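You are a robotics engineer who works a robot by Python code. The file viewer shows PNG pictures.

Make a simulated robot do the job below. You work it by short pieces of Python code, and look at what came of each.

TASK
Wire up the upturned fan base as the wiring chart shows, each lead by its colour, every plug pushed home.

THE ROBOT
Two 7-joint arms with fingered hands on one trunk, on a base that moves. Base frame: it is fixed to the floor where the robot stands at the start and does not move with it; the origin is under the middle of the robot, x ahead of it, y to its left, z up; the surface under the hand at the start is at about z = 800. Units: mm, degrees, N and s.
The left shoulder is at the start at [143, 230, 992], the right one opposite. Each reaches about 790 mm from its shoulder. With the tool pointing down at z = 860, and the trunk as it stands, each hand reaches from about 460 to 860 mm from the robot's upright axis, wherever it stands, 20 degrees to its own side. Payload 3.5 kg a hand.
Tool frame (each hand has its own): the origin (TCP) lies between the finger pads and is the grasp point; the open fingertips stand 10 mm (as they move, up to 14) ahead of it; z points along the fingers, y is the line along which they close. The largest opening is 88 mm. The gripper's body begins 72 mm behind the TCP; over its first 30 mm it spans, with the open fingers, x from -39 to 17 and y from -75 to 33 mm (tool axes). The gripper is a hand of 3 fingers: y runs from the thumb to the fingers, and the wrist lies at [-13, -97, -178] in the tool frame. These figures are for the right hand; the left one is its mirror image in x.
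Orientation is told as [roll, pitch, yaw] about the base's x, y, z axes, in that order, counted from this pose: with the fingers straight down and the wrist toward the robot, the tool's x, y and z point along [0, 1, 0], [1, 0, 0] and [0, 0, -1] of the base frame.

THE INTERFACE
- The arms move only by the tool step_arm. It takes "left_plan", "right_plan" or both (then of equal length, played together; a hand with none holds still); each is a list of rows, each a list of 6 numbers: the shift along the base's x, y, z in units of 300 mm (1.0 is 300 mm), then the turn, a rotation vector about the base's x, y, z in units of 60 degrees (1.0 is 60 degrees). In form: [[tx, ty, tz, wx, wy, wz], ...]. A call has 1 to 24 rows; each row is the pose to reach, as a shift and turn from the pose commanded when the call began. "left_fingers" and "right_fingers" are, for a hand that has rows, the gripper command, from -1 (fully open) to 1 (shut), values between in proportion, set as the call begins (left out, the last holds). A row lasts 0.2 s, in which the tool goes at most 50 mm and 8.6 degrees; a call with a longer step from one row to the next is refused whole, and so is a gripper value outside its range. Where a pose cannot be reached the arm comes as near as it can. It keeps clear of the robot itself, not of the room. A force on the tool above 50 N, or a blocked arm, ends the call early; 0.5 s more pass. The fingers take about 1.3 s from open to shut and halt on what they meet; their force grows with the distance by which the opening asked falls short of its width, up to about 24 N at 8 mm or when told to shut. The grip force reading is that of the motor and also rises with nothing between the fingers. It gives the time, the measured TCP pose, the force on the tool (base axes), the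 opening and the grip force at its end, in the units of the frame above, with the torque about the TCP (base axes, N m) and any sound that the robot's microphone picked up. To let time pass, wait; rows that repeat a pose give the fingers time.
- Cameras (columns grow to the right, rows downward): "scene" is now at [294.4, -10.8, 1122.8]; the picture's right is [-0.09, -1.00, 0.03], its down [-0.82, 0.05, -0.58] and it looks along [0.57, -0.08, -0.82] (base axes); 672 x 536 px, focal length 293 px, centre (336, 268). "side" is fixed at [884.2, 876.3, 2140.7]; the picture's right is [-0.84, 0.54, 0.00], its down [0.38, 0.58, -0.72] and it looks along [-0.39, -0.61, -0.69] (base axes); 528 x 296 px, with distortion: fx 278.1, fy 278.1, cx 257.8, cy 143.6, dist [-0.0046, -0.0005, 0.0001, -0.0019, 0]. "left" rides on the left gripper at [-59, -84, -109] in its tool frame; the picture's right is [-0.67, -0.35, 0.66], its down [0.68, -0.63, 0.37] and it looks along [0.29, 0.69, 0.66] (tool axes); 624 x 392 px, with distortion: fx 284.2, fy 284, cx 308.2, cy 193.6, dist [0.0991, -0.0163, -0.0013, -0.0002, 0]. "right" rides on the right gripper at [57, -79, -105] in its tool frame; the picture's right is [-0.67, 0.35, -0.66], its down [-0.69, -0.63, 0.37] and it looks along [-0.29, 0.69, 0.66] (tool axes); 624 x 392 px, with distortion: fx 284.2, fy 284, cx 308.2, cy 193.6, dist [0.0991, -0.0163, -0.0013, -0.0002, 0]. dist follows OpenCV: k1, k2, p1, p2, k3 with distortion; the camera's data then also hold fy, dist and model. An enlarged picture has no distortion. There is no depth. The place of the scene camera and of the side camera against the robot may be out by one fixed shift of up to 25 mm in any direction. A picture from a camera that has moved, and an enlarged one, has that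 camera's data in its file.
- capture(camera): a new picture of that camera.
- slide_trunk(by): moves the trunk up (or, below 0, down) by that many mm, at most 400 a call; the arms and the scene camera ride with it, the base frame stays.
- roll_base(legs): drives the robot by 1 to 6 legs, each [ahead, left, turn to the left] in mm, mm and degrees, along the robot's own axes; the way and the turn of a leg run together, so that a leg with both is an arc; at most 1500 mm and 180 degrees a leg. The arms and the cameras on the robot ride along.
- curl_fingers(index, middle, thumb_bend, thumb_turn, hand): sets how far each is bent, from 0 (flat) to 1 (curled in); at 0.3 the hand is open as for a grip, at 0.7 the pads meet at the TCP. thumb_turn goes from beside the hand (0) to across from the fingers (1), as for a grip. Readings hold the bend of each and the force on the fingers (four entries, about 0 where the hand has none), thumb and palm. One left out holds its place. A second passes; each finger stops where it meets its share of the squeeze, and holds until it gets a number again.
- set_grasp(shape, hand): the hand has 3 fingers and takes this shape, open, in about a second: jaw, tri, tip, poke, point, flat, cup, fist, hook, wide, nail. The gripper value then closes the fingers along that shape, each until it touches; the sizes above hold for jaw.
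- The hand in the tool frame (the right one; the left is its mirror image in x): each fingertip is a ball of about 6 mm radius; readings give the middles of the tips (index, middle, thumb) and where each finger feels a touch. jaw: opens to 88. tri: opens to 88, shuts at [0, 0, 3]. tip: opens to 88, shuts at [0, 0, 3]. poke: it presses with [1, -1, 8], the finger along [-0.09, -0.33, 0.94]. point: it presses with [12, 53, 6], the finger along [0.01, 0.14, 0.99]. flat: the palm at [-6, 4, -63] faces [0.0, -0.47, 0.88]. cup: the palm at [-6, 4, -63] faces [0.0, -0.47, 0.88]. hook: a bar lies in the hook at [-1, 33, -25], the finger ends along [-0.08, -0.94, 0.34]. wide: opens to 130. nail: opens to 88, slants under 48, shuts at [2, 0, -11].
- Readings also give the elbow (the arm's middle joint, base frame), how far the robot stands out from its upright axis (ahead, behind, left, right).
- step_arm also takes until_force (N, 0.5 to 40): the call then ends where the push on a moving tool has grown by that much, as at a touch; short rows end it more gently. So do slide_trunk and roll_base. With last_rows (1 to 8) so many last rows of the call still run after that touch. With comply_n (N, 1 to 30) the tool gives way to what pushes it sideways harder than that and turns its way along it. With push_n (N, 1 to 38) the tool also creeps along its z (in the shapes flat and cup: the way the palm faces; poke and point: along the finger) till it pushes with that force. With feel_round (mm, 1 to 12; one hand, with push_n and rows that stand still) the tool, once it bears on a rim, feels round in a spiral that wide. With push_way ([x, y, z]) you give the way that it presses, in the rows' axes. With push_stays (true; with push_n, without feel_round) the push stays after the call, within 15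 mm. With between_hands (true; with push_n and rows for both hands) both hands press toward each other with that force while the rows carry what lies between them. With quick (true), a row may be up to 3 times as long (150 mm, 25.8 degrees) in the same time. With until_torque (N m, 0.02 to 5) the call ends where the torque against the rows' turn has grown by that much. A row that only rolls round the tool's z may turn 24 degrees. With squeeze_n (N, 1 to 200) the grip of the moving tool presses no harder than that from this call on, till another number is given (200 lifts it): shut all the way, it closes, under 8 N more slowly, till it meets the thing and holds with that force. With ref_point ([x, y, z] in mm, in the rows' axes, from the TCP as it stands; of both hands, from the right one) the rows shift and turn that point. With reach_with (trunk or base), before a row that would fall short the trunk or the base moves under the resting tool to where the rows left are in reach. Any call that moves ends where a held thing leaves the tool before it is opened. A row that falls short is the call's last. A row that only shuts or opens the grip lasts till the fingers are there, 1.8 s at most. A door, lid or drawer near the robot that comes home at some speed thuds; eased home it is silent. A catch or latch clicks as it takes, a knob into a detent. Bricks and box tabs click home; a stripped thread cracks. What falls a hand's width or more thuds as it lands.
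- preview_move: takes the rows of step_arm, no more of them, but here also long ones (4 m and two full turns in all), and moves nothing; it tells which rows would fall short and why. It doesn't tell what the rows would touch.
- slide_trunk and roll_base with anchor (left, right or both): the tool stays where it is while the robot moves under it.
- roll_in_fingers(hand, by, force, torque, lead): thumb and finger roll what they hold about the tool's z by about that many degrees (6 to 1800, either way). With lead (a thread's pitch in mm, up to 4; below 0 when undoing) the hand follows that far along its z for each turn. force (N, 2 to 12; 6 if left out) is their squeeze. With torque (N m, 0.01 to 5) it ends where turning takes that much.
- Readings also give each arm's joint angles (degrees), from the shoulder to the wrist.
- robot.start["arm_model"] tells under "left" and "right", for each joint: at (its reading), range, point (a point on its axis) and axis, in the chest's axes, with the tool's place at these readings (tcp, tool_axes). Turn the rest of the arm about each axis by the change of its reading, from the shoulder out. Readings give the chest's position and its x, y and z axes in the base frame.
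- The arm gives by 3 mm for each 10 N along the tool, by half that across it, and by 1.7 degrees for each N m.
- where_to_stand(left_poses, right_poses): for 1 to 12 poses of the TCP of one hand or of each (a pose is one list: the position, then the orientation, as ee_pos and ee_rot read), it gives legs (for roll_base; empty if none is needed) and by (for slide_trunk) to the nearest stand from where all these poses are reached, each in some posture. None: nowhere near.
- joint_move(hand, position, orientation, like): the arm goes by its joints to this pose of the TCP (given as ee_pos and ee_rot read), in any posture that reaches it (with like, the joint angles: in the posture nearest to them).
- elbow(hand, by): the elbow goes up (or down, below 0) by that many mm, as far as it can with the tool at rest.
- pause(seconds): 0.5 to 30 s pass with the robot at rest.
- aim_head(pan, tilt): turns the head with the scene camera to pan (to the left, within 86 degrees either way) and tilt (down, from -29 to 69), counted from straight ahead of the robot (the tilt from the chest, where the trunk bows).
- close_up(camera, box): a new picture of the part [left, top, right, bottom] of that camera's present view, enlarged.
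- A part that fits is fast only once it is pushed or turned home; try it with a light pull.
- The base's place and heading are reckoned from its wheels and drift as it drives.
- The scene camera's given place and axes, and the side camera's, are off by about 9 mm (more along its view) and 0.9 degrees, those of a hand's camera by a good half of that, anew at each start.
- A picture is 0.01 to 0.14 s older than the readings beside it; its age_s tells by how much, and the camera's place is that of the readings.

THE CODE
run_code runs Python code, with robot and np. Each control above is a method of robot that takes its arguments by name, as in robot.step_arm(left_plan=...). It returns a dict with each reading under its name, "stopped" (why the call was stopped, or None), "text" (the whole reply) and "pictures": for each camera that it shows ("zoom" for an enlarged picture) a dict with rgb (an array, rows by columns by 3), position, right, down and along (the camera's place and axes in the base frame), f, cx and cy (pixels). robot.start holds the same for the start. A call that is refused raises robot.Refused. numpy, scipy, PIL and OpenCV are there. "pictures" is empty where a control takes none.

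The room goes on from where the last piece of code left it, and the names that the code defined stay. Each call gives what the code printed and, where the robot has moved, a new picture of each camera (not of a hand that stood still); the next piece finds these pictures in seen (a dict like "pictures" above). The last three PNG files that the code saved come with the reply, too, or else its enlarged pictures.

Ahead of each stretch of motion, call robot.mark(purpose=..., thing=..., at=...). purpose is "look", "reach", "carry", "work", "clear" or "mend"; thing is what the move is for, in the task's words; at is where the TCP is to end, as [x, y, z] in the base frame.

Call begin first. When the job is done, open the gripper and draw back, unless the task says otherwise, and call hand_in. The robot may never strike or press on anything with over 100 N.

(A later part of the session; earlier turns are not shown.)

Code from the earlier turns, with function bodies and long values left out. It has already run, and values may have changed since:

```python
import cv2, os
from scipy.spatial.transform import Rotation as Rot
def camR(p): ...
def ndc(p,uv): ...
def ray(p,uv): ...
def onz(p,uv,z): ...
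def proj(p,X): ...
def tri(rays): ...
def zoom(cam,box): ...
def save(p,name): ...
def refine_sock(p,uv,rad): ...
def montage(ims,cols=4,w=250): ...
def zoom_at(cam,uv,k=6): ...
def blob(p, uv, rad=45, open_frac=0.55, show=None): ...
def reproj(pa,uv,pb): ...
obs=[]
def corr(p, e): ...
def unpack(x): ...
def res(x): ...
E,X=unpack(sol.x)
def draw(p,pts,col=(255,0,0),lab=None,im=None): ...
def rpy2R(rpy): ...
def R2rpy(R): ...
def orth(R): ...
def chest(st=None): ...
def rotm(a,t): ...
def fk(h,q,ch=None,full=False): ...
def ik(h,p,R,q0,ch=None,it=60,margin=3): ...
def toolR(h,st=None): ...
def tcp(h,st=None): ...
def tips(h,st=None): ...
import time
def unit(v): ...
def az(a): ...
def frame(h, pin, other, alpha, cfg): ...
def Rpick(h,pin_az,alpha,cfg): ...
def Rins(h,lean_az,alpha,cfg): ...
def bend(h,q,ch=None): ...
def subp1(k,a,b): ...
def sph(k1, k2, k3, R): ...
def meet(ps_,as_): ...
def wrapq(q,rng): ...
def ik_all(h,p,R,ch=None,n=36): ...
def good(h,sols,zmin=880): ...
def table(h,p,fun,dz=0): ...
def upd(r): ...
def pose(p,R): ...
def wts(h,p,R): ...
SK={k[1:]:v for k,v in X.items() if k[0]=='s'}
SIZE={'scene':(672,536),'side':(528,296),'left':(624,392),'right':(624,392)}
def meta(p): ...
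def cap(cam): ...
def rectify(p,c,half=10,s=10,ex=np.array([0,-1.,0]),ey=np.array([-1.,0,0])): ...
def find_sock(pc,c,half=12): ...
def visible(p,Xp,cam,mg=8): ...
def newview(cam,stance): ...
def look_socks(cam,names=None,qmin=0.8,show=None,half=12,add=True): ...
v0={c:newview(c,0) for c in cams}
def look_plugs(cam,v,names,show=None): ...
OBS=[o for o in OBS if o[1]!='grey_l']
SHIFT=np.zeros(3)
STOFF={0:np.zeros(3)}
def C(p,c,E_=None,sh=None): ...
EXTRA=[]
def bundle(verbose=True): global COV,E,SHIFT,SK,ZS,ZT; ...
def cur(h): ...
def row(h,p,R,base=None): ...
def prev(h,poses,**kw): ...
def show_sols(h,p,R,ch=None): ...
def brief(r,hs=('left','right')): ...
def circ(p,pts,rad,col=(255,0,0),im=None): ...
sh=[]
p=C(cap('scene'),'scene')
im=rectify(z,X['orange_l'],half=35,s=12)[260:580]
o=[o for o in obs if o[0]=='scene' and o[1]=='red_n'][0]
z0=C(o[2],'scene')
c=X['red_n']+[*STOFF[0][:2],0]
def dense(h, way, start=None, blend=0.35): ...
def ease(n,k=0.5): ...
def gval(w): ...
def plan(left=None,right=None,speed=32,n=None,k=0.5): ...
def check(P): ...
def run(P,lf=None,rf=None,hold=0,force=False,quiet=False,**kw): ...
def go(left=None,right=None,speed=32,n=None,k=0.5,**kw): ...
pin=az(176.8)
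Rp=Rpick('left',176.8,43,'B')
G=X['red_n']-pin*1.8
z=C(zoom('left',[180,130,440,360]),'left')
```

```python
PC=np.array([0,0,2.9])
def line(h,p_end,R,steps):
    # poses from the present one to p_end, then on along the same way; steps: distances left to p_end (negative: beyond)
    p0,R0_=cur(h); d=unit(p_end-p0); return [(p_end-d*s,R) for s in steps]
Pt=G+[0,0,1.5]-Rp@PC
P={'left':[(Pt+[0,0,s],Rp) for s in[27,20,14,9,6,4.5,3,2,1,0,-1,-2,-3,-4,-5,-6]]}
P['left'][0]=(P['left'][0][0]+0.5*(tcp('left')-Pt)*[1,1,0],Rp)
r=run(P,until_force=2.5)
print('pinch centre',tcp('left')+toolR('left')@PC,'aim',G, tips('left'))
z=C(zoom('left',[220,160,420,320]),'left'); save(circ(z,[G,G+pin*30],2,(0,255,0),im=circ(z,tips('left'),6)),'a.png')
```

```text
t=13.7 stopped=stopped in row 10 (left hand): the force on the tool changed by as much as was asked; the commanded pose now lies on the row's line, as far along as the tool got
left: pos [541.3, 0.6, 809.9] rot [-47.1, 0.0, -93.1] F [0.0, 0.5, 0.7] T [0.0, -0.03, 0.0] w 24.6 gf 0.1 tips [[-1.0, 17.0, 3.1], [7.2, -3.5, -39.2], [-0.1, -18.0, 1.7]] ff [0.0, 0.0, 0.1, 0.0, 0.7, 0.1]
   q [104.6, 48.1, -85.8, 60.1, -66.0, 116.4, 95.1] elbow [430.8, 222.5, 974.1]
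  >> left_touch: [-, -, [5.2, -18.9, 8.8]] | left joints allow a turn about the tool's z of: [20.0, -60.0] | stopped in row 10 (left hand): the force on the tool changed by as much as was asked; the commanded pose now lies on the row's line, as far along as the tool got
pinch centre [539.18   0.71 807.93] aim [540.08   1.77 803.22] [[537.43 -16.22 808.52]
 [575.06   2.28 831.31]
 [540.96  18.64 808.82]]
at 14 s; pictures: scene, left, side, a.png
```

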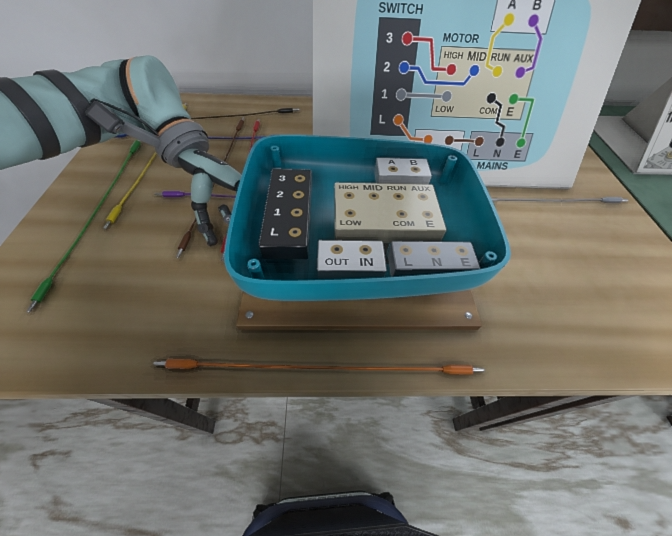

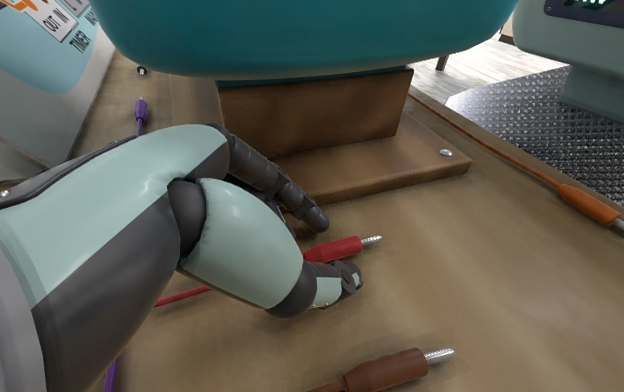

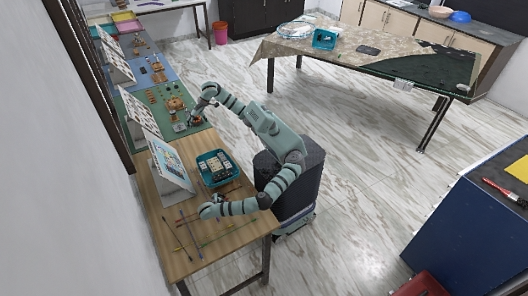

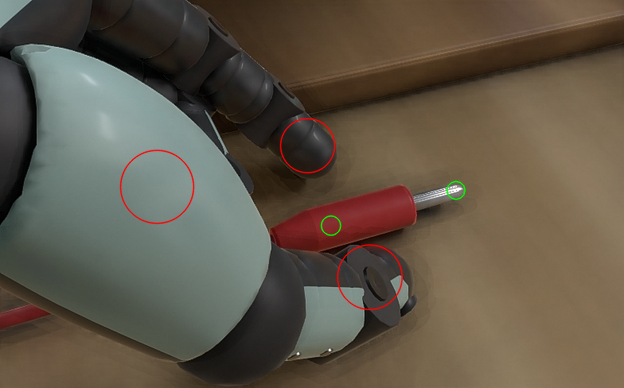

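```python
p0,R0_=cur('left')
r=run({'left':[(p0+[0.5,0.5,-1],R0_)]*5},lf=1,push_n=3,push_way=[0,0,-1])
print('pinch centre',tcp('left')+toolR('left')@PC,'aim',G, tips('left'))
z=C(zoom('left',[240,180,400,310]),'left'); save(circ(z,[G,G+pin*30],2,(0,255,0),im=circ(z,tips('left'),6)),'a.png')
```

```text
t=15.2 stopped=None
left: pos [540.8, 1.3, 809.9] rot [-47.1, 0.0, -93.1] F [-0.6, 0.3, 5.7] T [0.0, 0.01, -0.01] w 4.3 gf 23.6 tips [[-0.6, 6.0, 3.6], [6.6, -2.7, -41.0], [-1.6, -6.5, 2.0]] ff [14.7, 0.0, 0.0, 0.1, 15.6, 0.0]
   q [104.6, 47.9, -85.9, 59.6, -66.1, 116.7, 94.7] elbow [431.0, 220.5, 976.6]
  >> left_mean force: [0.3, 0.57, 3.02] | left_touch: [[-0.1, 3.1, 4.5], -, [-1.0, -4.1, 2.7]] | right_mean force: [0.11, -0.07, -0.03] | left joints allow a turn about the tool's z of: [20.0, -60.0]
pinch centre [538.68   1.41 807.93] aim [540.08   1.77 803.22] [[537.43  -4.53 807.89]
 [575.42   2.13 832.97]
 [538.6    7.93 809.71]]
at 15 s; pictures: scene, left, side, a.png
```

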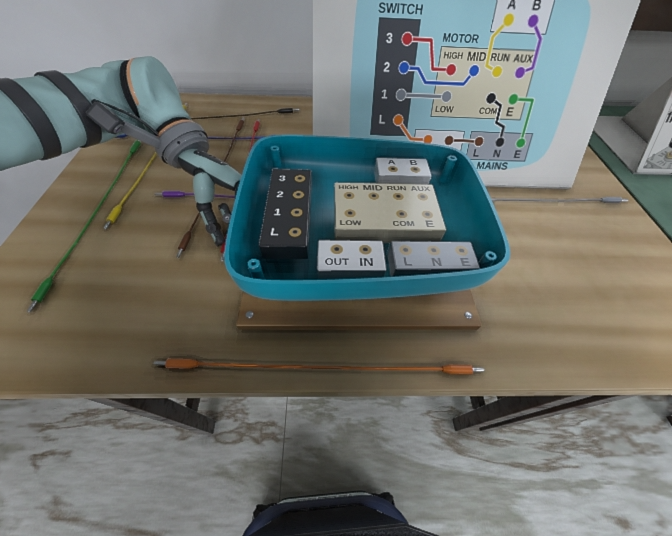

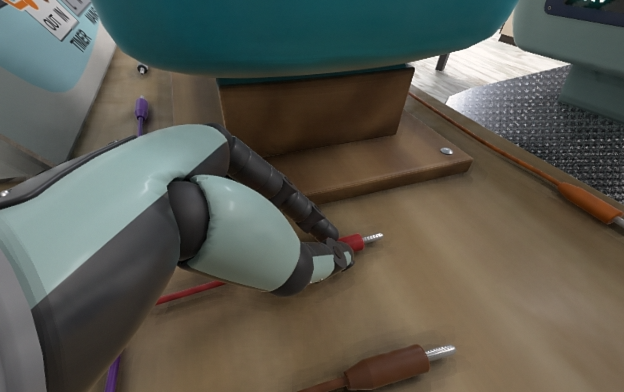

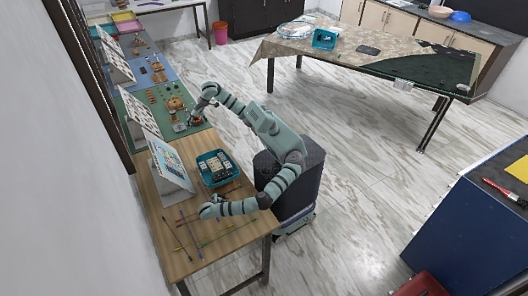

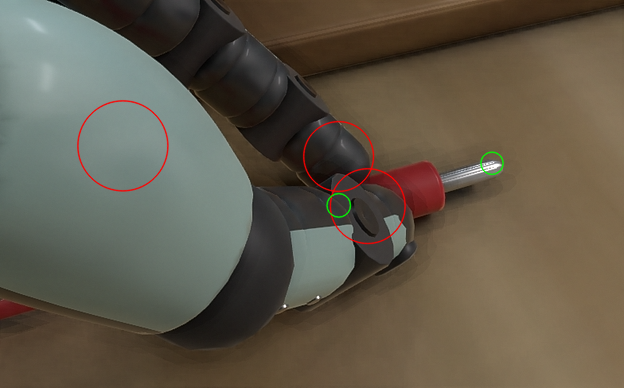

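```python
robot.mark(purpose='carry',thing='red lead',at=[530,10,1170])
p0,R0_=cur('left')
r=run({'left':[(p0+[0,y,s],R0_) for s,y in[(5,0),(13,0),(25,2),(45,5),(70,9),(95,12),(115,14),(125,15)]]})
z=C(zoom('left',[240,180,400,310]),'left'); save(z,'a.png')
p=C(cap('scene'),'scene'); z=C(zoom_at('scene',proj(p,tcp('left'))[0]),'scene'); save(circ(z,tips('left'),6),'b.png')
```

```text
t=16.3 stopped=stopped in row 4 (left hand): the held thing left the tool; the commanded pose is now the measured one
left: pos [542.2, 1.8, 820.2] rot [-47.1, 0.0, -93.1] F [0.2, -0.2, 0.6] T [0.03, -0.02, -0.01] w 0.3 gf 23.5 tips [[-0.5, 3.5, 4.2], [6.7, -3.0, -39.8], [-1.0, -2.6, 3.2]] ff [0.0, 0.0, 0.0, 0.1, 0.0, 0.1]
   q [105.7, 48.5, -85.5, 60.3, -66.0, 117.4, 95.5] elbow [429.6, 225.6, 981.7]
  >> left joints allow a turn about the tool's z of: [20.0, -60.0] | stopped in row 4 (left hand): the held thing left the tool; the commanded pose is now the measured one
at 17 s; pictures: scene, left, side, a.png, b.png
```

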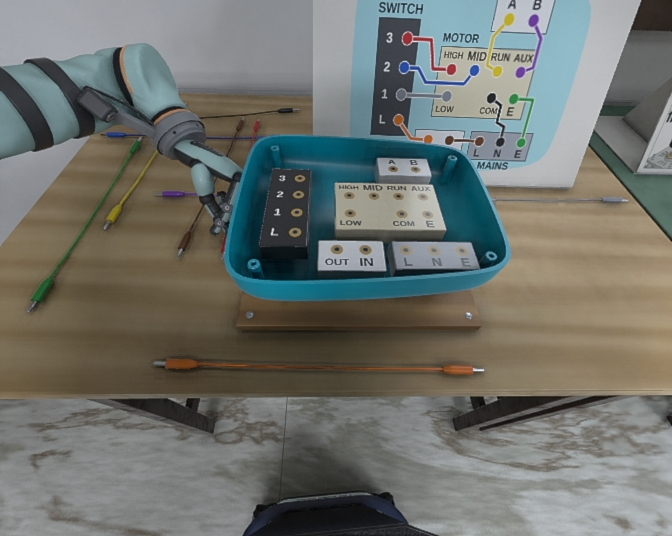

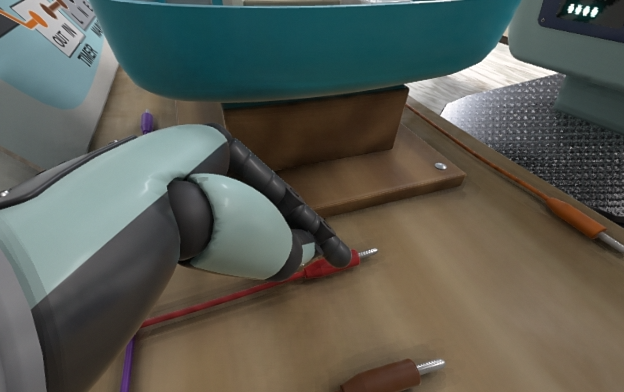

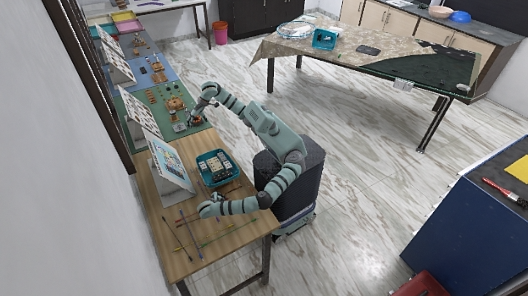

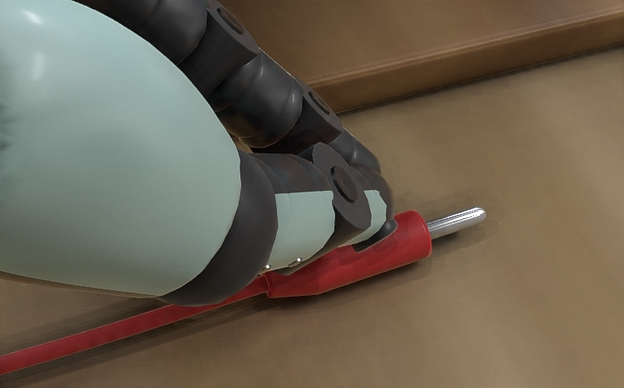

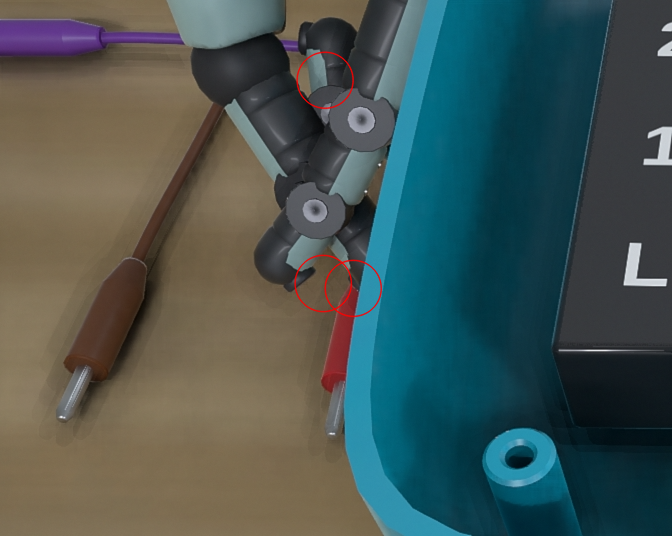

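```python
from scipy.ndimage import map_coordinates
EXTRA.append(lambda zt,zs,Xd:[(zt-804.5)/0.5])
HUE={'red':(22,14,18),'orange':(52,12,30),'yellow':(92,12,30),'green':(142,18,16),'blue':(283,18,16),'purple':(315,16,20),'brown':(45,16,10)}
def colprob(rgb,col):
    lab=cv2.cvtColor(cv2.GaussianBlur(rgb,(0,0),0.8).astype(np.float32)/255,cv2.COLOR_RGB2LAB); L,a,b=lab[...,0],lab[...,1],lab[...,2]
    if col not in HUE: return None
    h0,hw,cm=HUE[col]; c=np.hypot(a,b); dh=(np.degrees(np.arctan2(b,a))-h0+180)%360-180
    return (np.exp(-(dh/hw)**4)/(1+np.exp(-(c-cm*(0.5+L/70))/2))).astype(np.float32)
def prep(p,col,pt):
    sc_=p['f']/((pt-p['position'])@p['along'])  # px per mm
    lab=cv2.cvtColor(p['rgb'].astype(np.float32)/255,cv2.COLOR_RGB2LAB); lab[...,0]=25*np.log(lab[...,0]+12)
    cp=colprob(p['rgb'],col); lv=[]
    for s in(1.0,0.45,0.18):
        sg=max(0.8,s*sc_); b=cv2.GaussianBlur(lab,(0,0),sg)
        lv.append((cv2.Sobel(b,cv2.CV_32F,1,0)/8*sg*2.5,cv2.Sobel(b,cv2.CV_32F,0,1)/8*sg*2.5,None if cp is None else cv2.GaussianBlur(cp,(0,0),sg*0.7),s))
    return dict(p=p,R=camR(p),o=np.array(p['position'],float),lv=lv,sc=sc_)
def rad_body(s): return np.where(s<22,4.5,4.5-(s-22)*1.9/8)
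SB=np.linspace(0.7,29,20); SP=np.linspace(-12.3,-3,9); TH=np.radians(np.linspace(-75,75,9))
def contour(F,D,o):
    # F: front-face centres (n,3), D: pin directions (n,3) -> points, outward normals, kind (0 body, 1 pin), weight
    v=F-o; v/=np.linalg.norm(v,axis=1,keepdims=True); n=np.cross(D,v); n/=np.linalg.norm(n,axis=1,keepdims=True); m=np.cross(n,D)
    m*=np.sign((m*v).sum(1))[:,None]; sg=np.sign((D*v).sum(1))[:,None]; Dp=D-v*(D*v).sum(1)[:,None]; Dp/=np.linalg.norm(Dp,axis=1,keepdims=True)
    P=[];N=[];K=[];Wt=[]
    for side in(1,-1):
        for s in SB: P.append(F-D*s+side*n*rad_body(s));N.append(side*n);K.append(0);Wt.append(1)
        for s in SP: P.append(F-D*s+side*n*1.75);N.append(side*n);K.append(1);Wt.append(1.3)
    cs=np.abs((D*v).sum(1))[:,None]
    for t in TH:
        P.append(F+4.4*(np.sin(t)*n-sg*np.cos(t)*m)); nn=Dp*np.cos(t)+n*np.sin(t)*cs; N.append(nn/np.linalg.norm(nn,axis=1,keepdims=True));K.append(0);Wt.append(1.5)
    for t in(-0.9,0,0.9):
        nn=Dp*np.cos(t)+n*np.sin(t); P.append(F+D*12.7+1.3*nn);N.append(nn);K.append(1);Wt.append(2)
    return np.stack(P,1),np.stack(N,1),np.array(K),np.array(Wt,float)
def pj(V,P):
    c=(P-V['o'])@V['R']; return np.stack([V['p']['f']*c[...,0]/c[...,2]+V['p']['cx'],V['p']['f']*c[...,1]/c[...,2]+V['p']['cy']],-1).astype(np.float32)
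def samp(im,u): return cv2.remap(im,u[...,0],u[...,1],cv2.INTER_LINEAR,borderValue=0)
def score(V,F,D,l):
    gx,gy,cp,s=V['lv'][l]; P,N,K,Wt=contour(F,D,V['o']); u=pj(V,P); nu=pj(V,P+N)-u; nn=nu/np.linalg.norm(nu,axis=-1,keepdims=True)
    ax,ay=samp(gx,u),samp(gy,u); g=np.linalg.norm(ax*nn[...,:1]+ay*nn[...,1:],axis=-1); gt=np.linalg.norm(-ax*nn[...,1:]+ay*nn[...,:1],axis=-1)
    g=np.maximum(g-0.7*gt,0); e=g/(g+7)
    if cp is not None:
        d=max(0.35,s); ci=samp(cp,u-nu*d); co=samp(cp,u+nu*d)
        e=np.where(K==0,0.6*e*(0.3+0.7*ci)+1.0*(ci-co),e*(1-0.8*ci))
    return (e*Wt).sum(1)/Wt.sum()
def basis(d):
    a=unit(np.cross(d,[0.3,0.5,0.81])); return a,np.cross(d,a)
def fit_plug(pics,col,F0,D0,sp=3,sa=8,prior=None,flat=False,seed=0):
    rng=np.random.default_rng(seed); Vs=[prep(p,col,F0) for p in pics]; D0=unit(D0); a,b=basis(D0)
    if flat: a=unit(np.cross([0,0,1],D0)); b=np.zeros(3)
    def un(x):
        D=D0+np.radians(x[:,3:4])*a+np.radians(x[:,4:5])*b; D/=np.linalg.norm(D,axis=1,keepdims=True)
        return F0+x[:,:3]*([1,1,0] if flat else 1)+(D-D0)*8,D
    mu=np.zeros(5); Cv=np.diag(np.array([sp,sp,sp,sa,sa],float)**2)
    for it,l in enumerate([0]*4+[1]*6+[2]*8):
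        n=2500 if it<2 else 700; x=rng.multivariate_normal(mu,Cv,n); F,D=un(x); s=sum(score(V,F,D,l) for V in Vs)
        s=s-0.002*((x/[sp,sp,sp,sa,sa])**2).sum(1)
        if prior: s=s-prior(F,D)
        el=x[np.argsort(-s)[:35]]; mu=el.mean(0); Cv=1.5*np.cov(el.T)+np.diag([.03,.03,.03,.1,.1])**2
    F,D=un(mu[None]); return F[0],D[0],[round(float(score(V,F,D,2)[0]),2) for V in Vs]
def overlay(p,F,D,col=(0,255,255),im=None,crop=None):
    im=p['rgb'].copy() if im is None else im; P,N,K,Wt=contour(F[None],D[None],np.array(p['position']))
    for u in proj(p,P[0]): cv2.circle(im,(int(u[0]*8),int(u[1]*8)),8,col,-1,cv2.LINE_AA,3)
    if crop:
        c=proj(p,F-D*3)[0]; h=int(crop*p['f']/((F-p['position'])@p['along'])); M=np.float32([[200/h,0,200-c[0]*200/h],[0,200/h,200-c[1]*200/h]]); im=cv2.warpAffine(im,M,(400,400),flags=cv2.INTER_LINEAR)
    return im
def view(cam,pt,mm=45):
    p=C(cap(cam),cam); u=visible(p,pt,cam,2)
    if u is None: return None
    d=(pt-p['position'])@p['along']; k=float(np.clip(SIZE[cam][1]/(2*mm*p['f']/d),1.5,6))
    return C(zoom_at(cam,u,k),cam)
bundle(False); print(ZT,ZS,SK['HIGH'],X['red_n'])
F0=X['red_n']+pin*14.2; zs_=[view('left',F0,30),view('scene',F0)]
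t=time.time(); F,D,q=fit_plug(zs_,'red',F0,pin,flat=True); print(F,D,q,time.time()-t,np.degrees(np.arctan2(D[1],D[0])))
save(np.hstack([overlay(z,F,D,crop=30) for z in zs_]),'a.png')
```

```text
804.4694706487982 900.1520639987746 [ 517.6  -152.5   900.15] [538.45   1.58 804.47]
[522.86   2.4  804.47] [-1.    0.03  0.  ] [0.39, 0.36] 1.1823394298553467 178.1346435259538
at 17 s; pictures: a.png
```

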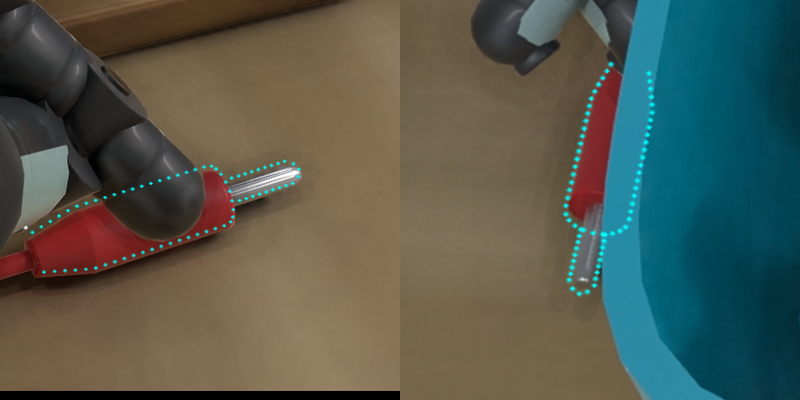

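```python
robot.mark(purpose='mend',thing='red lead',at=[541,2,808])
pin=D.copy(); G=F-pin*15.5
Rp=Rot.from_rotvec(pin*np.radians(-3)).as_matrix()@Rpick('left',178,43,'B')
Pt=G+[0,0,3.0]-Rp@PC
r=run({'left':[(Pt+[0,0,s],Rp) for s in[11,11,10,8,5,3]]},lf=gval(14))
print(tips('left'))
r=run({'left':[cur('left')]*3},push_n=7,push_way=[0,0,-1])
print('pinch centre',tcp('left')+toolR('left')@PC,'aim',G, tips('left'))
z=C(zoom('left',[250,190,400,290]),'left'); save(circ(z,tips('left'),6),'a.png')
```

```text
t=18.9 stopped=None
left: pos [539.5, 1.3, 813.0] rot [-47.2, 2.7, -91.6] F [0.1, -0.5, -0.2] T [0.01, 0.0, -0.01] w 16.8 gf 0.1 tips [[-0.5, 12.8, 2.9], [6.7, -3.1, -39.0], [-0.7, -14.6, 1.8]] ff [0.0, 0.1, 0.0, 0.1, 0.0, 0.0]
   q [105.5, 49.0, -85.9, 61.9, -66.4, 114.8, 99.2] elbow [430.9, 227.7, 982.0]
  >> left joints allow a turn about the tool's z of: [20.0, -60.0]
[[536.68 -11.34 810.8 ]
 [572.71   2.45 834.7 ]
 [538.11  15.96 812.98]]
t=20.0 stopped=None
left: pos [539.6, 0.8, 809.5] rot [-47.1, 3.0, -91.9] F [0.8, -2.3, 4.1] T [-0.05, 0.03, 0.01] w 15.7 gf 8.0 tips [[-1.2, 12.4, 2.9], [6.7, -3.1, -39.0], [0.2, -12.4, 1.4]] ff [3.9, 0.0, 0.1, 0.0, 0.1, 0.0]
   q [105.2, 48.5, -86.1, 61.4, -66.6, 114.6, 99.1] elbow [430.7, 223.7, 981.0]
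  >> left_mean force: [0.23, 0.07, 1.67] | left_touch: [[2.3, 13.3, 9.1], -, -] | right_mean force: [-0.2, 0.0, 0.18] | left joints allow a turn about the tool's z of: [20.0, -60.0]
pinch centre [537.48   0.97 807.53] aim [538.35   1.9  804.47] [[536.25 -11.42 807.76]
 [572.78   1.66 831.27]
 [539.12  13.26 809.05]]
at 20 s; pictures: scene, left, side, a.png
```

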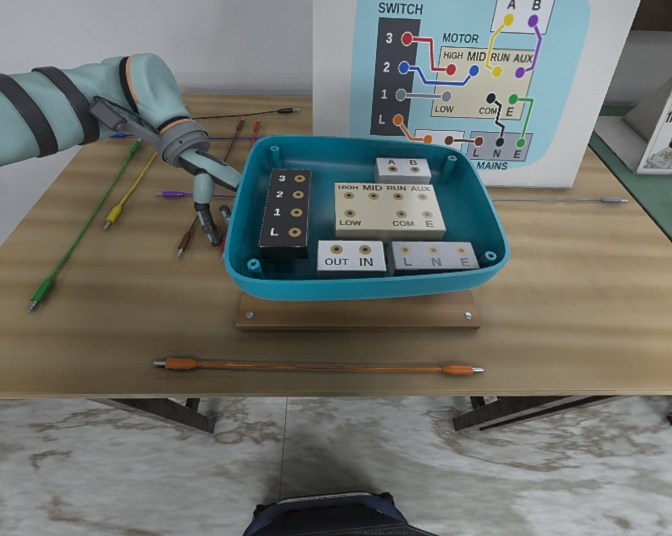

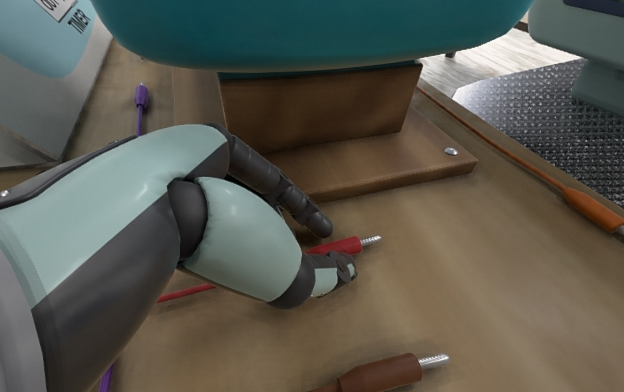

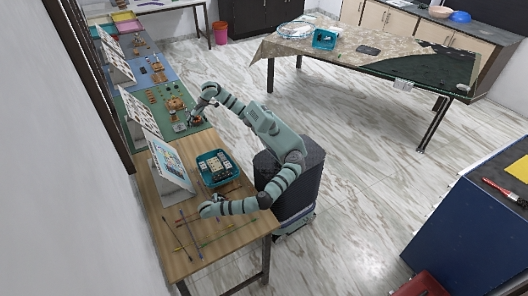

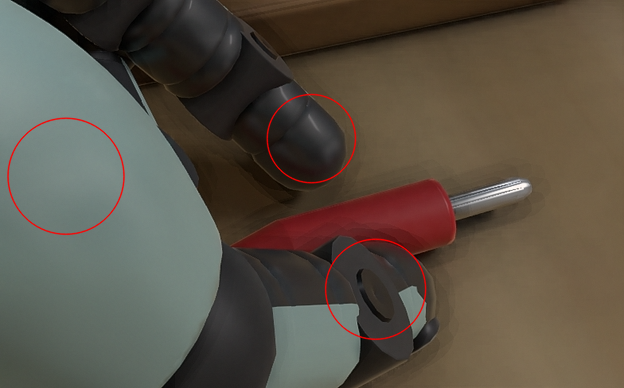

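```python
r=run({'left':[cur('left')]*4},lf=1,squeeze_n=7,push_n=5,push_way=[0,0,-1])
print('pinch centre',tcp('left')+toolR('left')@PC,'aim',G, tips('left'))
z=C(zoom('left',[250,190,400,290]),'left'); save(circ(z,tips('left'),6),'a.png')
zz=view('scene',G); save(circ(zz,tips('left'),6),'b.png')
```

```text
t=21.1 stopped=None
left: pos [539.6, 0.9, 808.2] rot [-47.0, 3.1, -91.9] F [1.1, -0.2, 5.7] T [-0.01, 0.03, -0.01] w 9.9 gf 6.8 tips [[-2.0, 7.6, 1.6], [6.2, -1.7, -48.8], [-0.8, -7.6, 2.0]] ff [6.5, 0.0, 0.0, 0.0, 5.1, 0.0]
   q [105.1, 48.4, -86.1, 61.3, -66.6, 114.6, 99.1] elbow [430.9, 229.1, 979.8]
  >> left_mean force: [0.87, -0.22, 4.8] | left_touch: [[0.6, 5.3, 5.1], -, [0.3, -3.5, 3.2]] | right_mean force: [-0.01, -0.06, 0.1] | left joints allow a turn about the tool's z of: [20.0, -60.0]
pinch centre [537.48   1.08 806.23] aim [538.35   1.9  804.47] [[536.81  -6.62 808.16]
 [579.5   -0.28 837.  ]
 [537.85   8.59 807.83]]
at 21 s; pictures: scene, left, side, a.png, b.png
```

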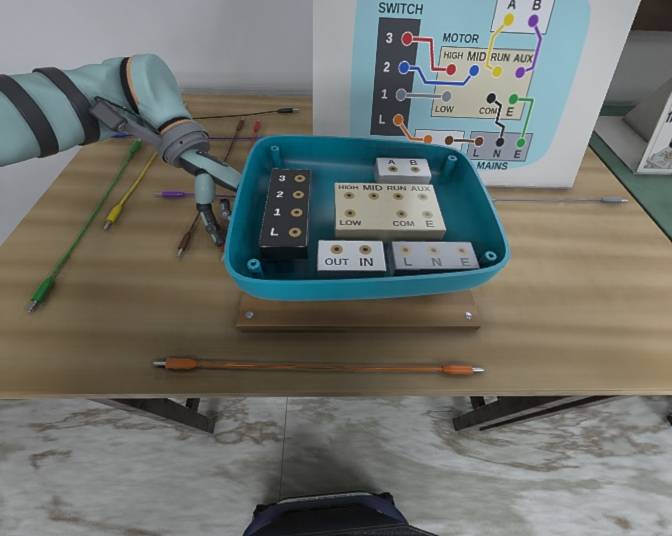

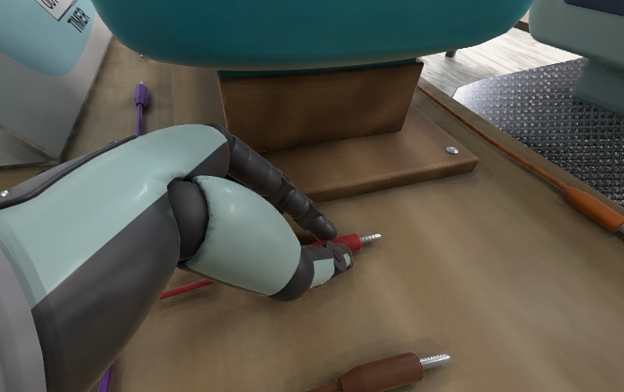

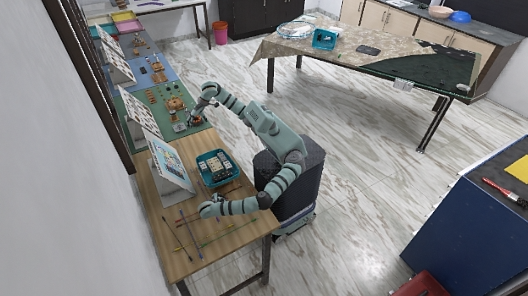

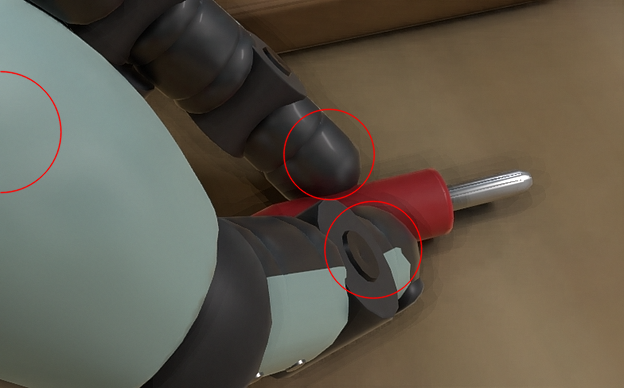

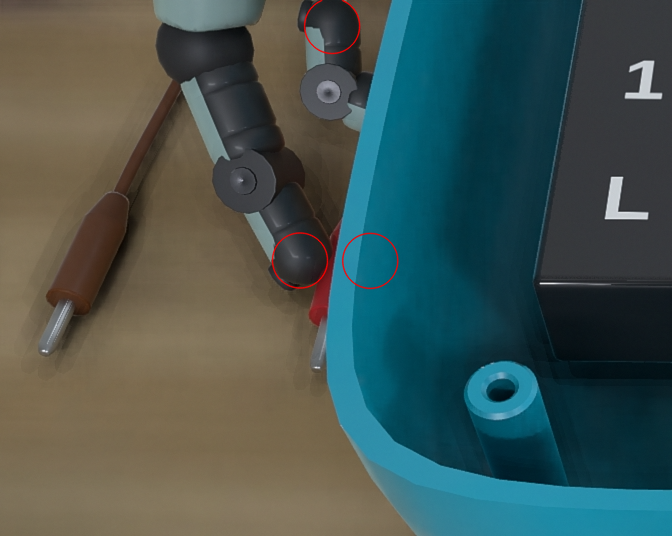

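```python
robot.mark(purpose='carry',thing='red lead',at=[530,10,1170])
p0,R0_=cur('left')
r=run({'left':[(p0+[0,y,s],R0_) for s,y in[(3,0),(8,0),(16,1),(25,2),(35,4),(45,6),(50,7)]]})
z=C(zoom('left',[250,190,400,290]),'left'); save(circ(z,tips('left'),6),'a.png')
zz=view('scene',tcp('left')); save(circ(zz,tips('left'),6),'b.png')
```

```text
t=22.8 stopped=None
left: pos [539.6, 8.9, 856.6] rot [-47.1, 3.2, -91.8] F [-1.0, -0.6, -0.7] T [0.0, 0.0, -0.03] w 9.8 gf 2.7 tips [[-0.8, 9.3, 1.7], [7.0, -3.0, -45.9], [-0.1, -8.3, 2.2]] ff [1.3, 0.0, 0.0, 0.0, 1.2, 0.0]
   q [109.5, 51.5, -85.5, 62.9, -66.9, 119.1, 100.0] elbow [426.3, 230.0, 1004.2]
  >> left_touch: [[1.1, 5.5, 4.1], -, [0.7, -3.3, 4.3]] | left joints allow a turn about the tool's z of: [20.0, -60.0]
at 23 s; pictures: scene, left, side, a.png, b.png
```

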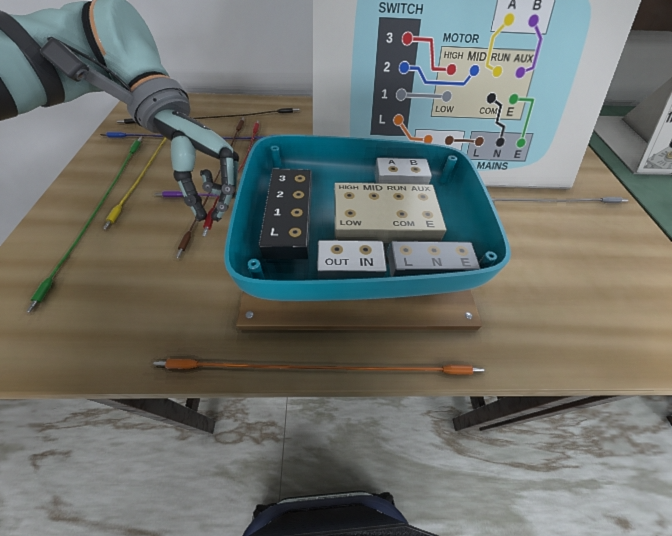

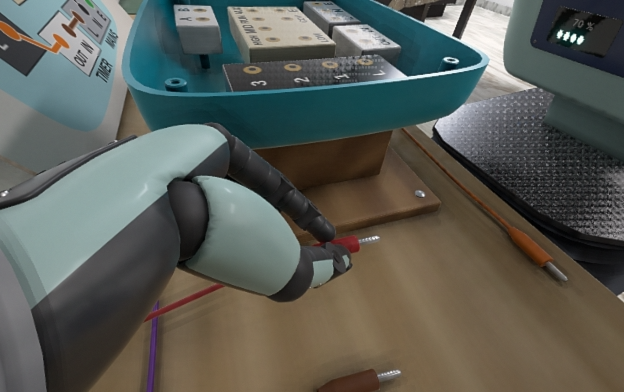

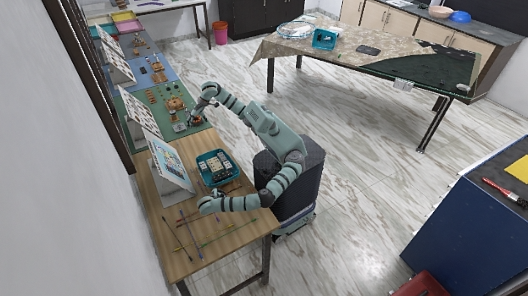

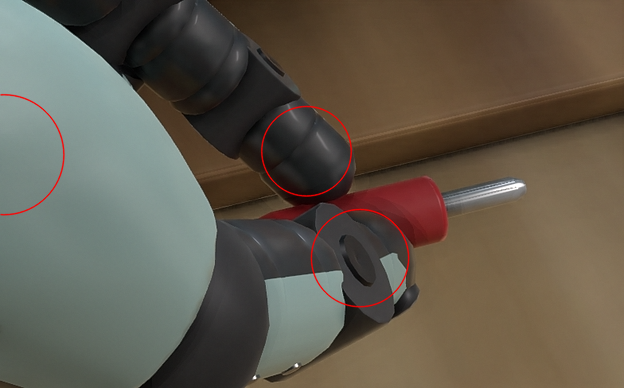

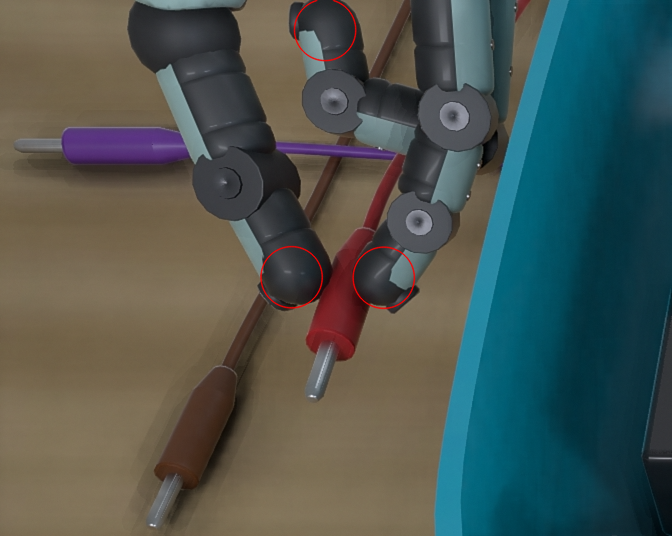

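```python
def inhand(h,col,F0t,D0t,camlist=None,sp=2.5,sa=6,name='a.png'):
    p,R=cur(h); F0=p+R@F0t; D0=R@D0t
    zs_=[z for z in(view(c,F0,32) for c in camlist or [h,'scene']) if z is not None]
    F,D,q=fit_plug(zs_,col,F0,D0,sp,sa); save(np.hstack([overlay(z,F,D,crop=30) for z in zs_]),name)
    Ft,Dt=R.T@(F-p),R.T@D
    print('in hand: front',Ft,'dir',Dt,'alpha %.1f'%np.degrees(np.arctan2(Dt[0],Dt[2])),'q',q,'| world tip',F+14*D,'dir',D); return Ft,Dt
Dt=toolR('left').T@pin; Ft=np.array([0.9,1.1,4.2])+Dt*15
Ft,Dt=inhand('left','red',Ft,Dt,name='a.png')
p0,R0_=cur('left')
r=run({'left':[(p0+[0,y,s],R0_) for s,y in[(3,0),(6,1),(9,1),(12,2)]]},lf=1,squeeze_n=15)
Ft,Dt=inhand('left','red',Ft,Dt,name='b.png')
```

```text
in hand: front [-6.24 -0.21 17.26] dir [-0.68 -0.03  0.73] alpha -42.7 q [0.61, 0.41] | world tip [508.76  10.89 849.42] dir [-1.    0.06 -0.  ]
t=23.9 stopped=stopped in row 4 (left hand): the held thing left the tool; the commanded pose is now the measured one
left: pos [541.6, 9.3, 862.3] rot [-47.1, 3.1, -91.8] F [-0.5, -0.4, -0.1] T [0.02, 0.03, 0.0] w 0.1 gf 3.6 tips [[-0.8, 6.1, 3.6], [7.2, -3.4, -40.8], [-0.1, -5.5, 2.8]] ff [0.0, 0.0, 0.1, 0.0, 0.0, 0.1]
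   q [110.0, 51.6, -85.5, 62.9, -66.9, 119.7, 100.0] elbow [426.7, 234.6, 1007.8]
  >> left joints allow a turn about the tool's z of: [20.0, -60.0] | stopped in row 4 (left hand): the held thing left the tool; the commanded pose is now the measured one
in hand: front [-18.87  -2.48   9.53] dir [-0.76 -0.1   0.64] alpha -50.2 q [0.12, 0.11] | world tip [508.08  13.75 871.62] dir [-0.98  0.12  0.13]
at 24 s; pictures: scene, left, side, a.png, b.png
```

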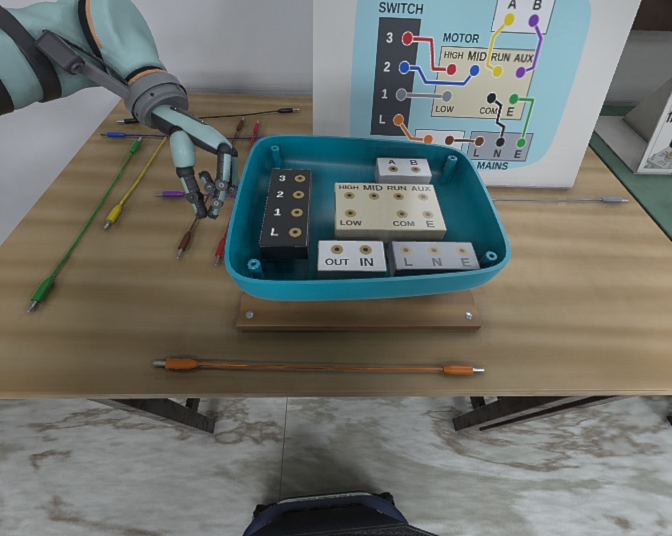

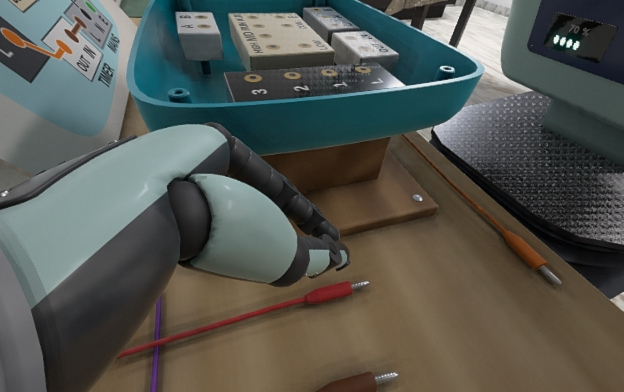

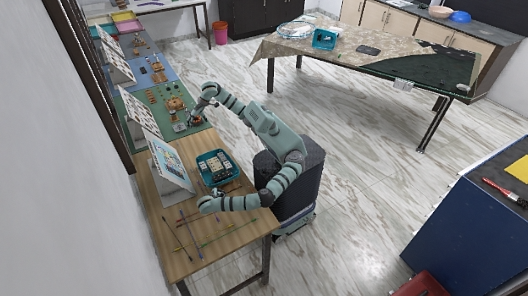

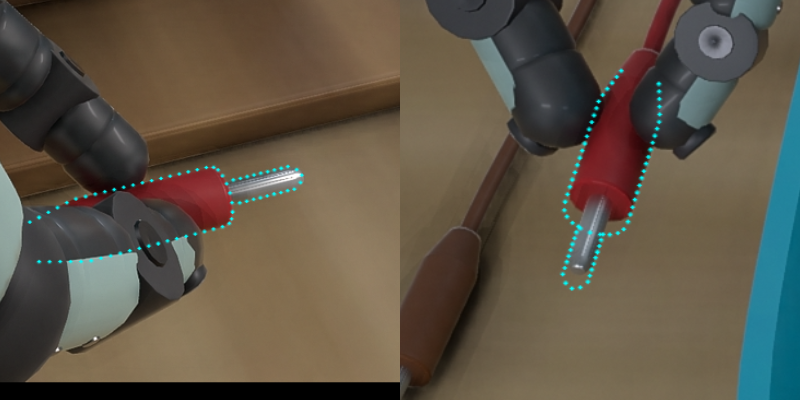

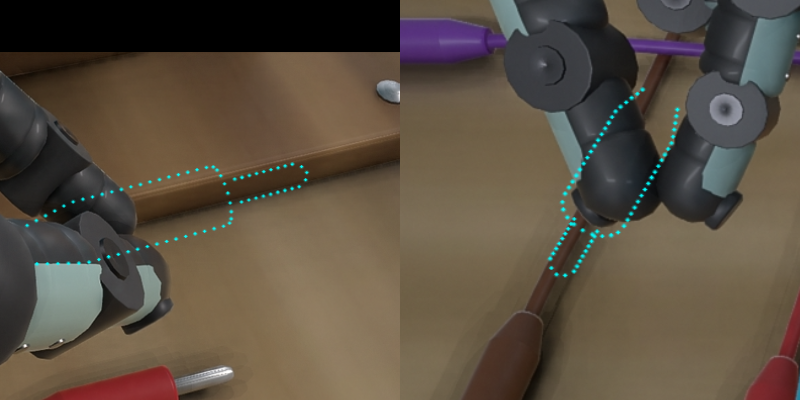

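```python
def fit_table(col,Fc,D0,camlist,sp=6,sa=10,name='a.png',each=True):
    zs_=[(c,view(c,Fc,35)) for c in camlist]; zs_=[(c,z) for c,z in zs_ if z is not None]; out={}; ims=[]
    for c,z in zs_:
        F,D,q=fit_plug([z],col,Fc,D0,sp,sa,flat=True); out[c]=(F,D,q[0],z); ims.append(overlay(z,F,D,crop=30))
        print(col,c,F,'az %.1f'%np.degrees(np.arctan2(D[1],D[0])),q)
    if name: save(np.hstack(ims),name)
    return out
def uncorr(z,c):
    # back to the camera's given pose
    e=E[c]; R=camR(z)@Rot.from_rotvec(np.radians(e[3:])).as_matrix().T; q=meta(z); q['right'],q['down'],q['along']=R.T
    q['position']=z['position']-R@e[:3]-(SHIFT if c in('scene','side') else 0); return q
def addobs(v,key,c,z,P,sig): OBS.append((v,key,uncorr(z,c),proj(z,P)[0],sig))
vl,o=look_socks('left',qmin=0.8,half=16); print(o)
vs,o=look_socks('scene',qmin=0.8)
Fc=onz(C(cap('left'),'left'),(350,288),804.5)
o1=fit_table('red',Fc,az(177),['left','scene'],name='a.png')
o2=fit_table('orange',X['orange_l']+az(86)*14.2,az(86),['left','scene'],sp=3,sa=5,name='b.png')
o3=fit_table('brown',X['brown_n']+az(172)*14.2,az(172),['left','scene'],sp=3,sa=5,name='c.png')
```

```text
{'3': (array([-0.51, -1.41]), 0.91), '2': (array([-0.98, -1.4 ]), 0.9), '1': (array([-1.46, -1.42]), 0.88), 'SL': (array([-1.92, -1.39]), 0.88), 'A': (array([-0.42, -1.29]), 0.88), 'B': (array([-0.49, -1.08]), 0.85), 'IN': (array([-2.  , -1.75]), 0.85), 'L': (array([-1.77, -1.64]), 0.86), 'N': (array([-1.73, -1.59]), 0.82)}
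red left [517.33  10.29 804.5 ] az 174.5 [0.72]
red scene [518.22   8.43 804.5 ] az 174.4 [0.72]
orange left [380.91  40.2  804.47] az 85.7 [0.85]
orange scene [383.12  37.65 804.47] az 85.1 [0.83]
brown left [530.6   59.73 804.47] az 172.3 [0.51]
brown scene [531.29  57.14 804.47] az 170.8 [0.5]
at 24 s; pictures: a.png, b.png, c.png
```

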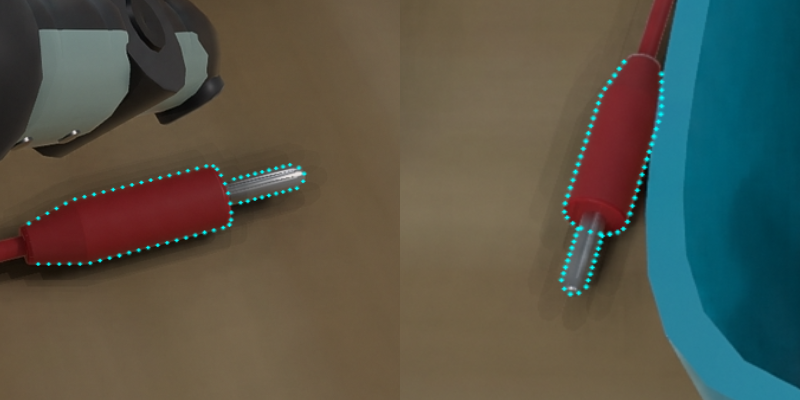

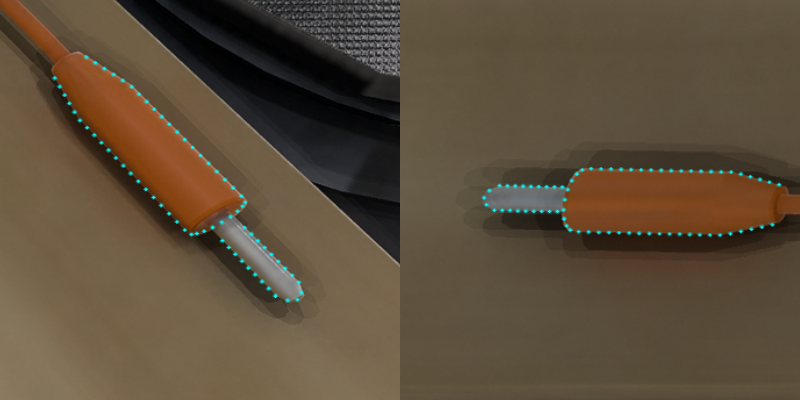

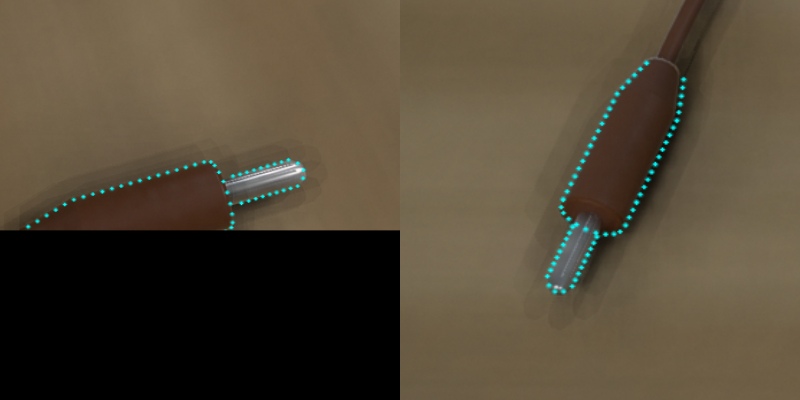

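```python
AZ={'orange_l':85.5,'orange_r':-95,'green_n':177,'green_f':-4,'yellow_n':174,'yellow_f':-6,'brown_n':171.5,'brown_f':-8,'red_n':177,'red_f':-4,'purple_l':87,'purple_r':-93,'blue_l':88,'blue_r':-93,'black_l':95,'black_r':-85,'grey_r':-93}
OBS=[(o[0],o[1],o[2],o[3],o[4]*2.5) if (o[1][0]!='s' and o[0]>3) else o for o in OBS if not(o[1][0]!='s' and o[0]<=3)]
t=time.time(); ims=[]; azs={}
for c,k,z,uv in obs:
    zc=C(z,c); c0=onz(zc,uv,804.5); d=az(AZ[k])
    F,D,q=fit_plug([zc],k.split('_')[0],c0+d*14.2,d,1.5,3,flat=True)
    if q[0]>0.3: OBS.append((v0[c],k,meta(z),proj(zc,F-14.2*D)[0],1.0 if c!='side' else 0.7))
    azs.setdefault(k,[]).append(round(float(np.degrees(np.arctan2(D[1],D[0]))),1)); ims.append(overlay(zc,F,D,crop=30))
print(time.time()-t,azs); save(montage(ims,8,150),'a.png')
for key,oo in(('red_n2',o1),('orange_l',o2),('brown_n',o3)):
    for c,(F,D,q,z) in oo.items(): addobs({'left':vl,'scene':vs}[c],key,c,z,F-14.2*D,1.2)
    X.setdefault(key,F-14.2*D)
bundle()
```

```text
27.451347827911377 {'orange_l': [85.1], 'orange_r': [-94.6], 'green_n': [176.7, 176.8, 177.4], 'green_f': [-3.3, -3.1, -3.2, -3.8], 'yellow_n': [173.6, 174.0, 175.2], 'yellow_f': [-5.3, -5.8, -5.7, -6.4], 'brown_n': [171.0, 172.8, 173.7], 'brown_f': [-8.4, -7.9, -7.4, -9.6], 'red_n': [176.7, 177.2], 'red_f': [-3.9, -3.1, -4.5, -2.9], 'purple_l': [88.3, 87.7, 87.4, 87.2], 'blue_l': [89.0, 88.7, 87.4], 'blue_r': [-92.2, -91.9, -92.1, -92.2], 'black_l': [97.1, 97.2, 97.3], 'black_r': [-82.8, -82.3, -82.3, -82.5], 'purple_r': [-93.3]}
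rms 0.42 n 231 worst [('left', 7, 'orange_l', 5.5), ('left', 2, 'purple_l', 2.1), ('scene', 0, 'brown_n', 2.0), ('left', 10, 'brown_n', 1.4)]
scene [ -2.71   5.12 -10.5   -0.17  -0.38  -0.54] +- [4.16 4.54 5.77 0.05 0.08 0.09]
side [-4.4   2.91  3.81  0.24 -0.09  0.29] +- [4.57 4.5  6.02 0.16 0.16 0.12]
left [-6.04  4.21  7.33  0.12 -0.08  0.23] +- [0.92 0.71 0.83 0.05 0.09 0.08]
right [  0.56  -5.62 -17.94  -0.1    0.19  -0.13] +- [1.87 0.7  0.77 0.1  0.1  0.09]
shift [ -3.91   7.67 -16.17] stance {0: array([ 0.63, -1.06, -0.  ])} zplug 804.6 +- 0.5 zsock 900.1 +- 0.6 view rms [0.14 0.09 0.12 0.02 0.03 0.02]
HIGH [ 517.87 -150.37  900.13] +- [0.84 0.94] pitch 25.94912200755169
at 24 s; pictures: a.png
```

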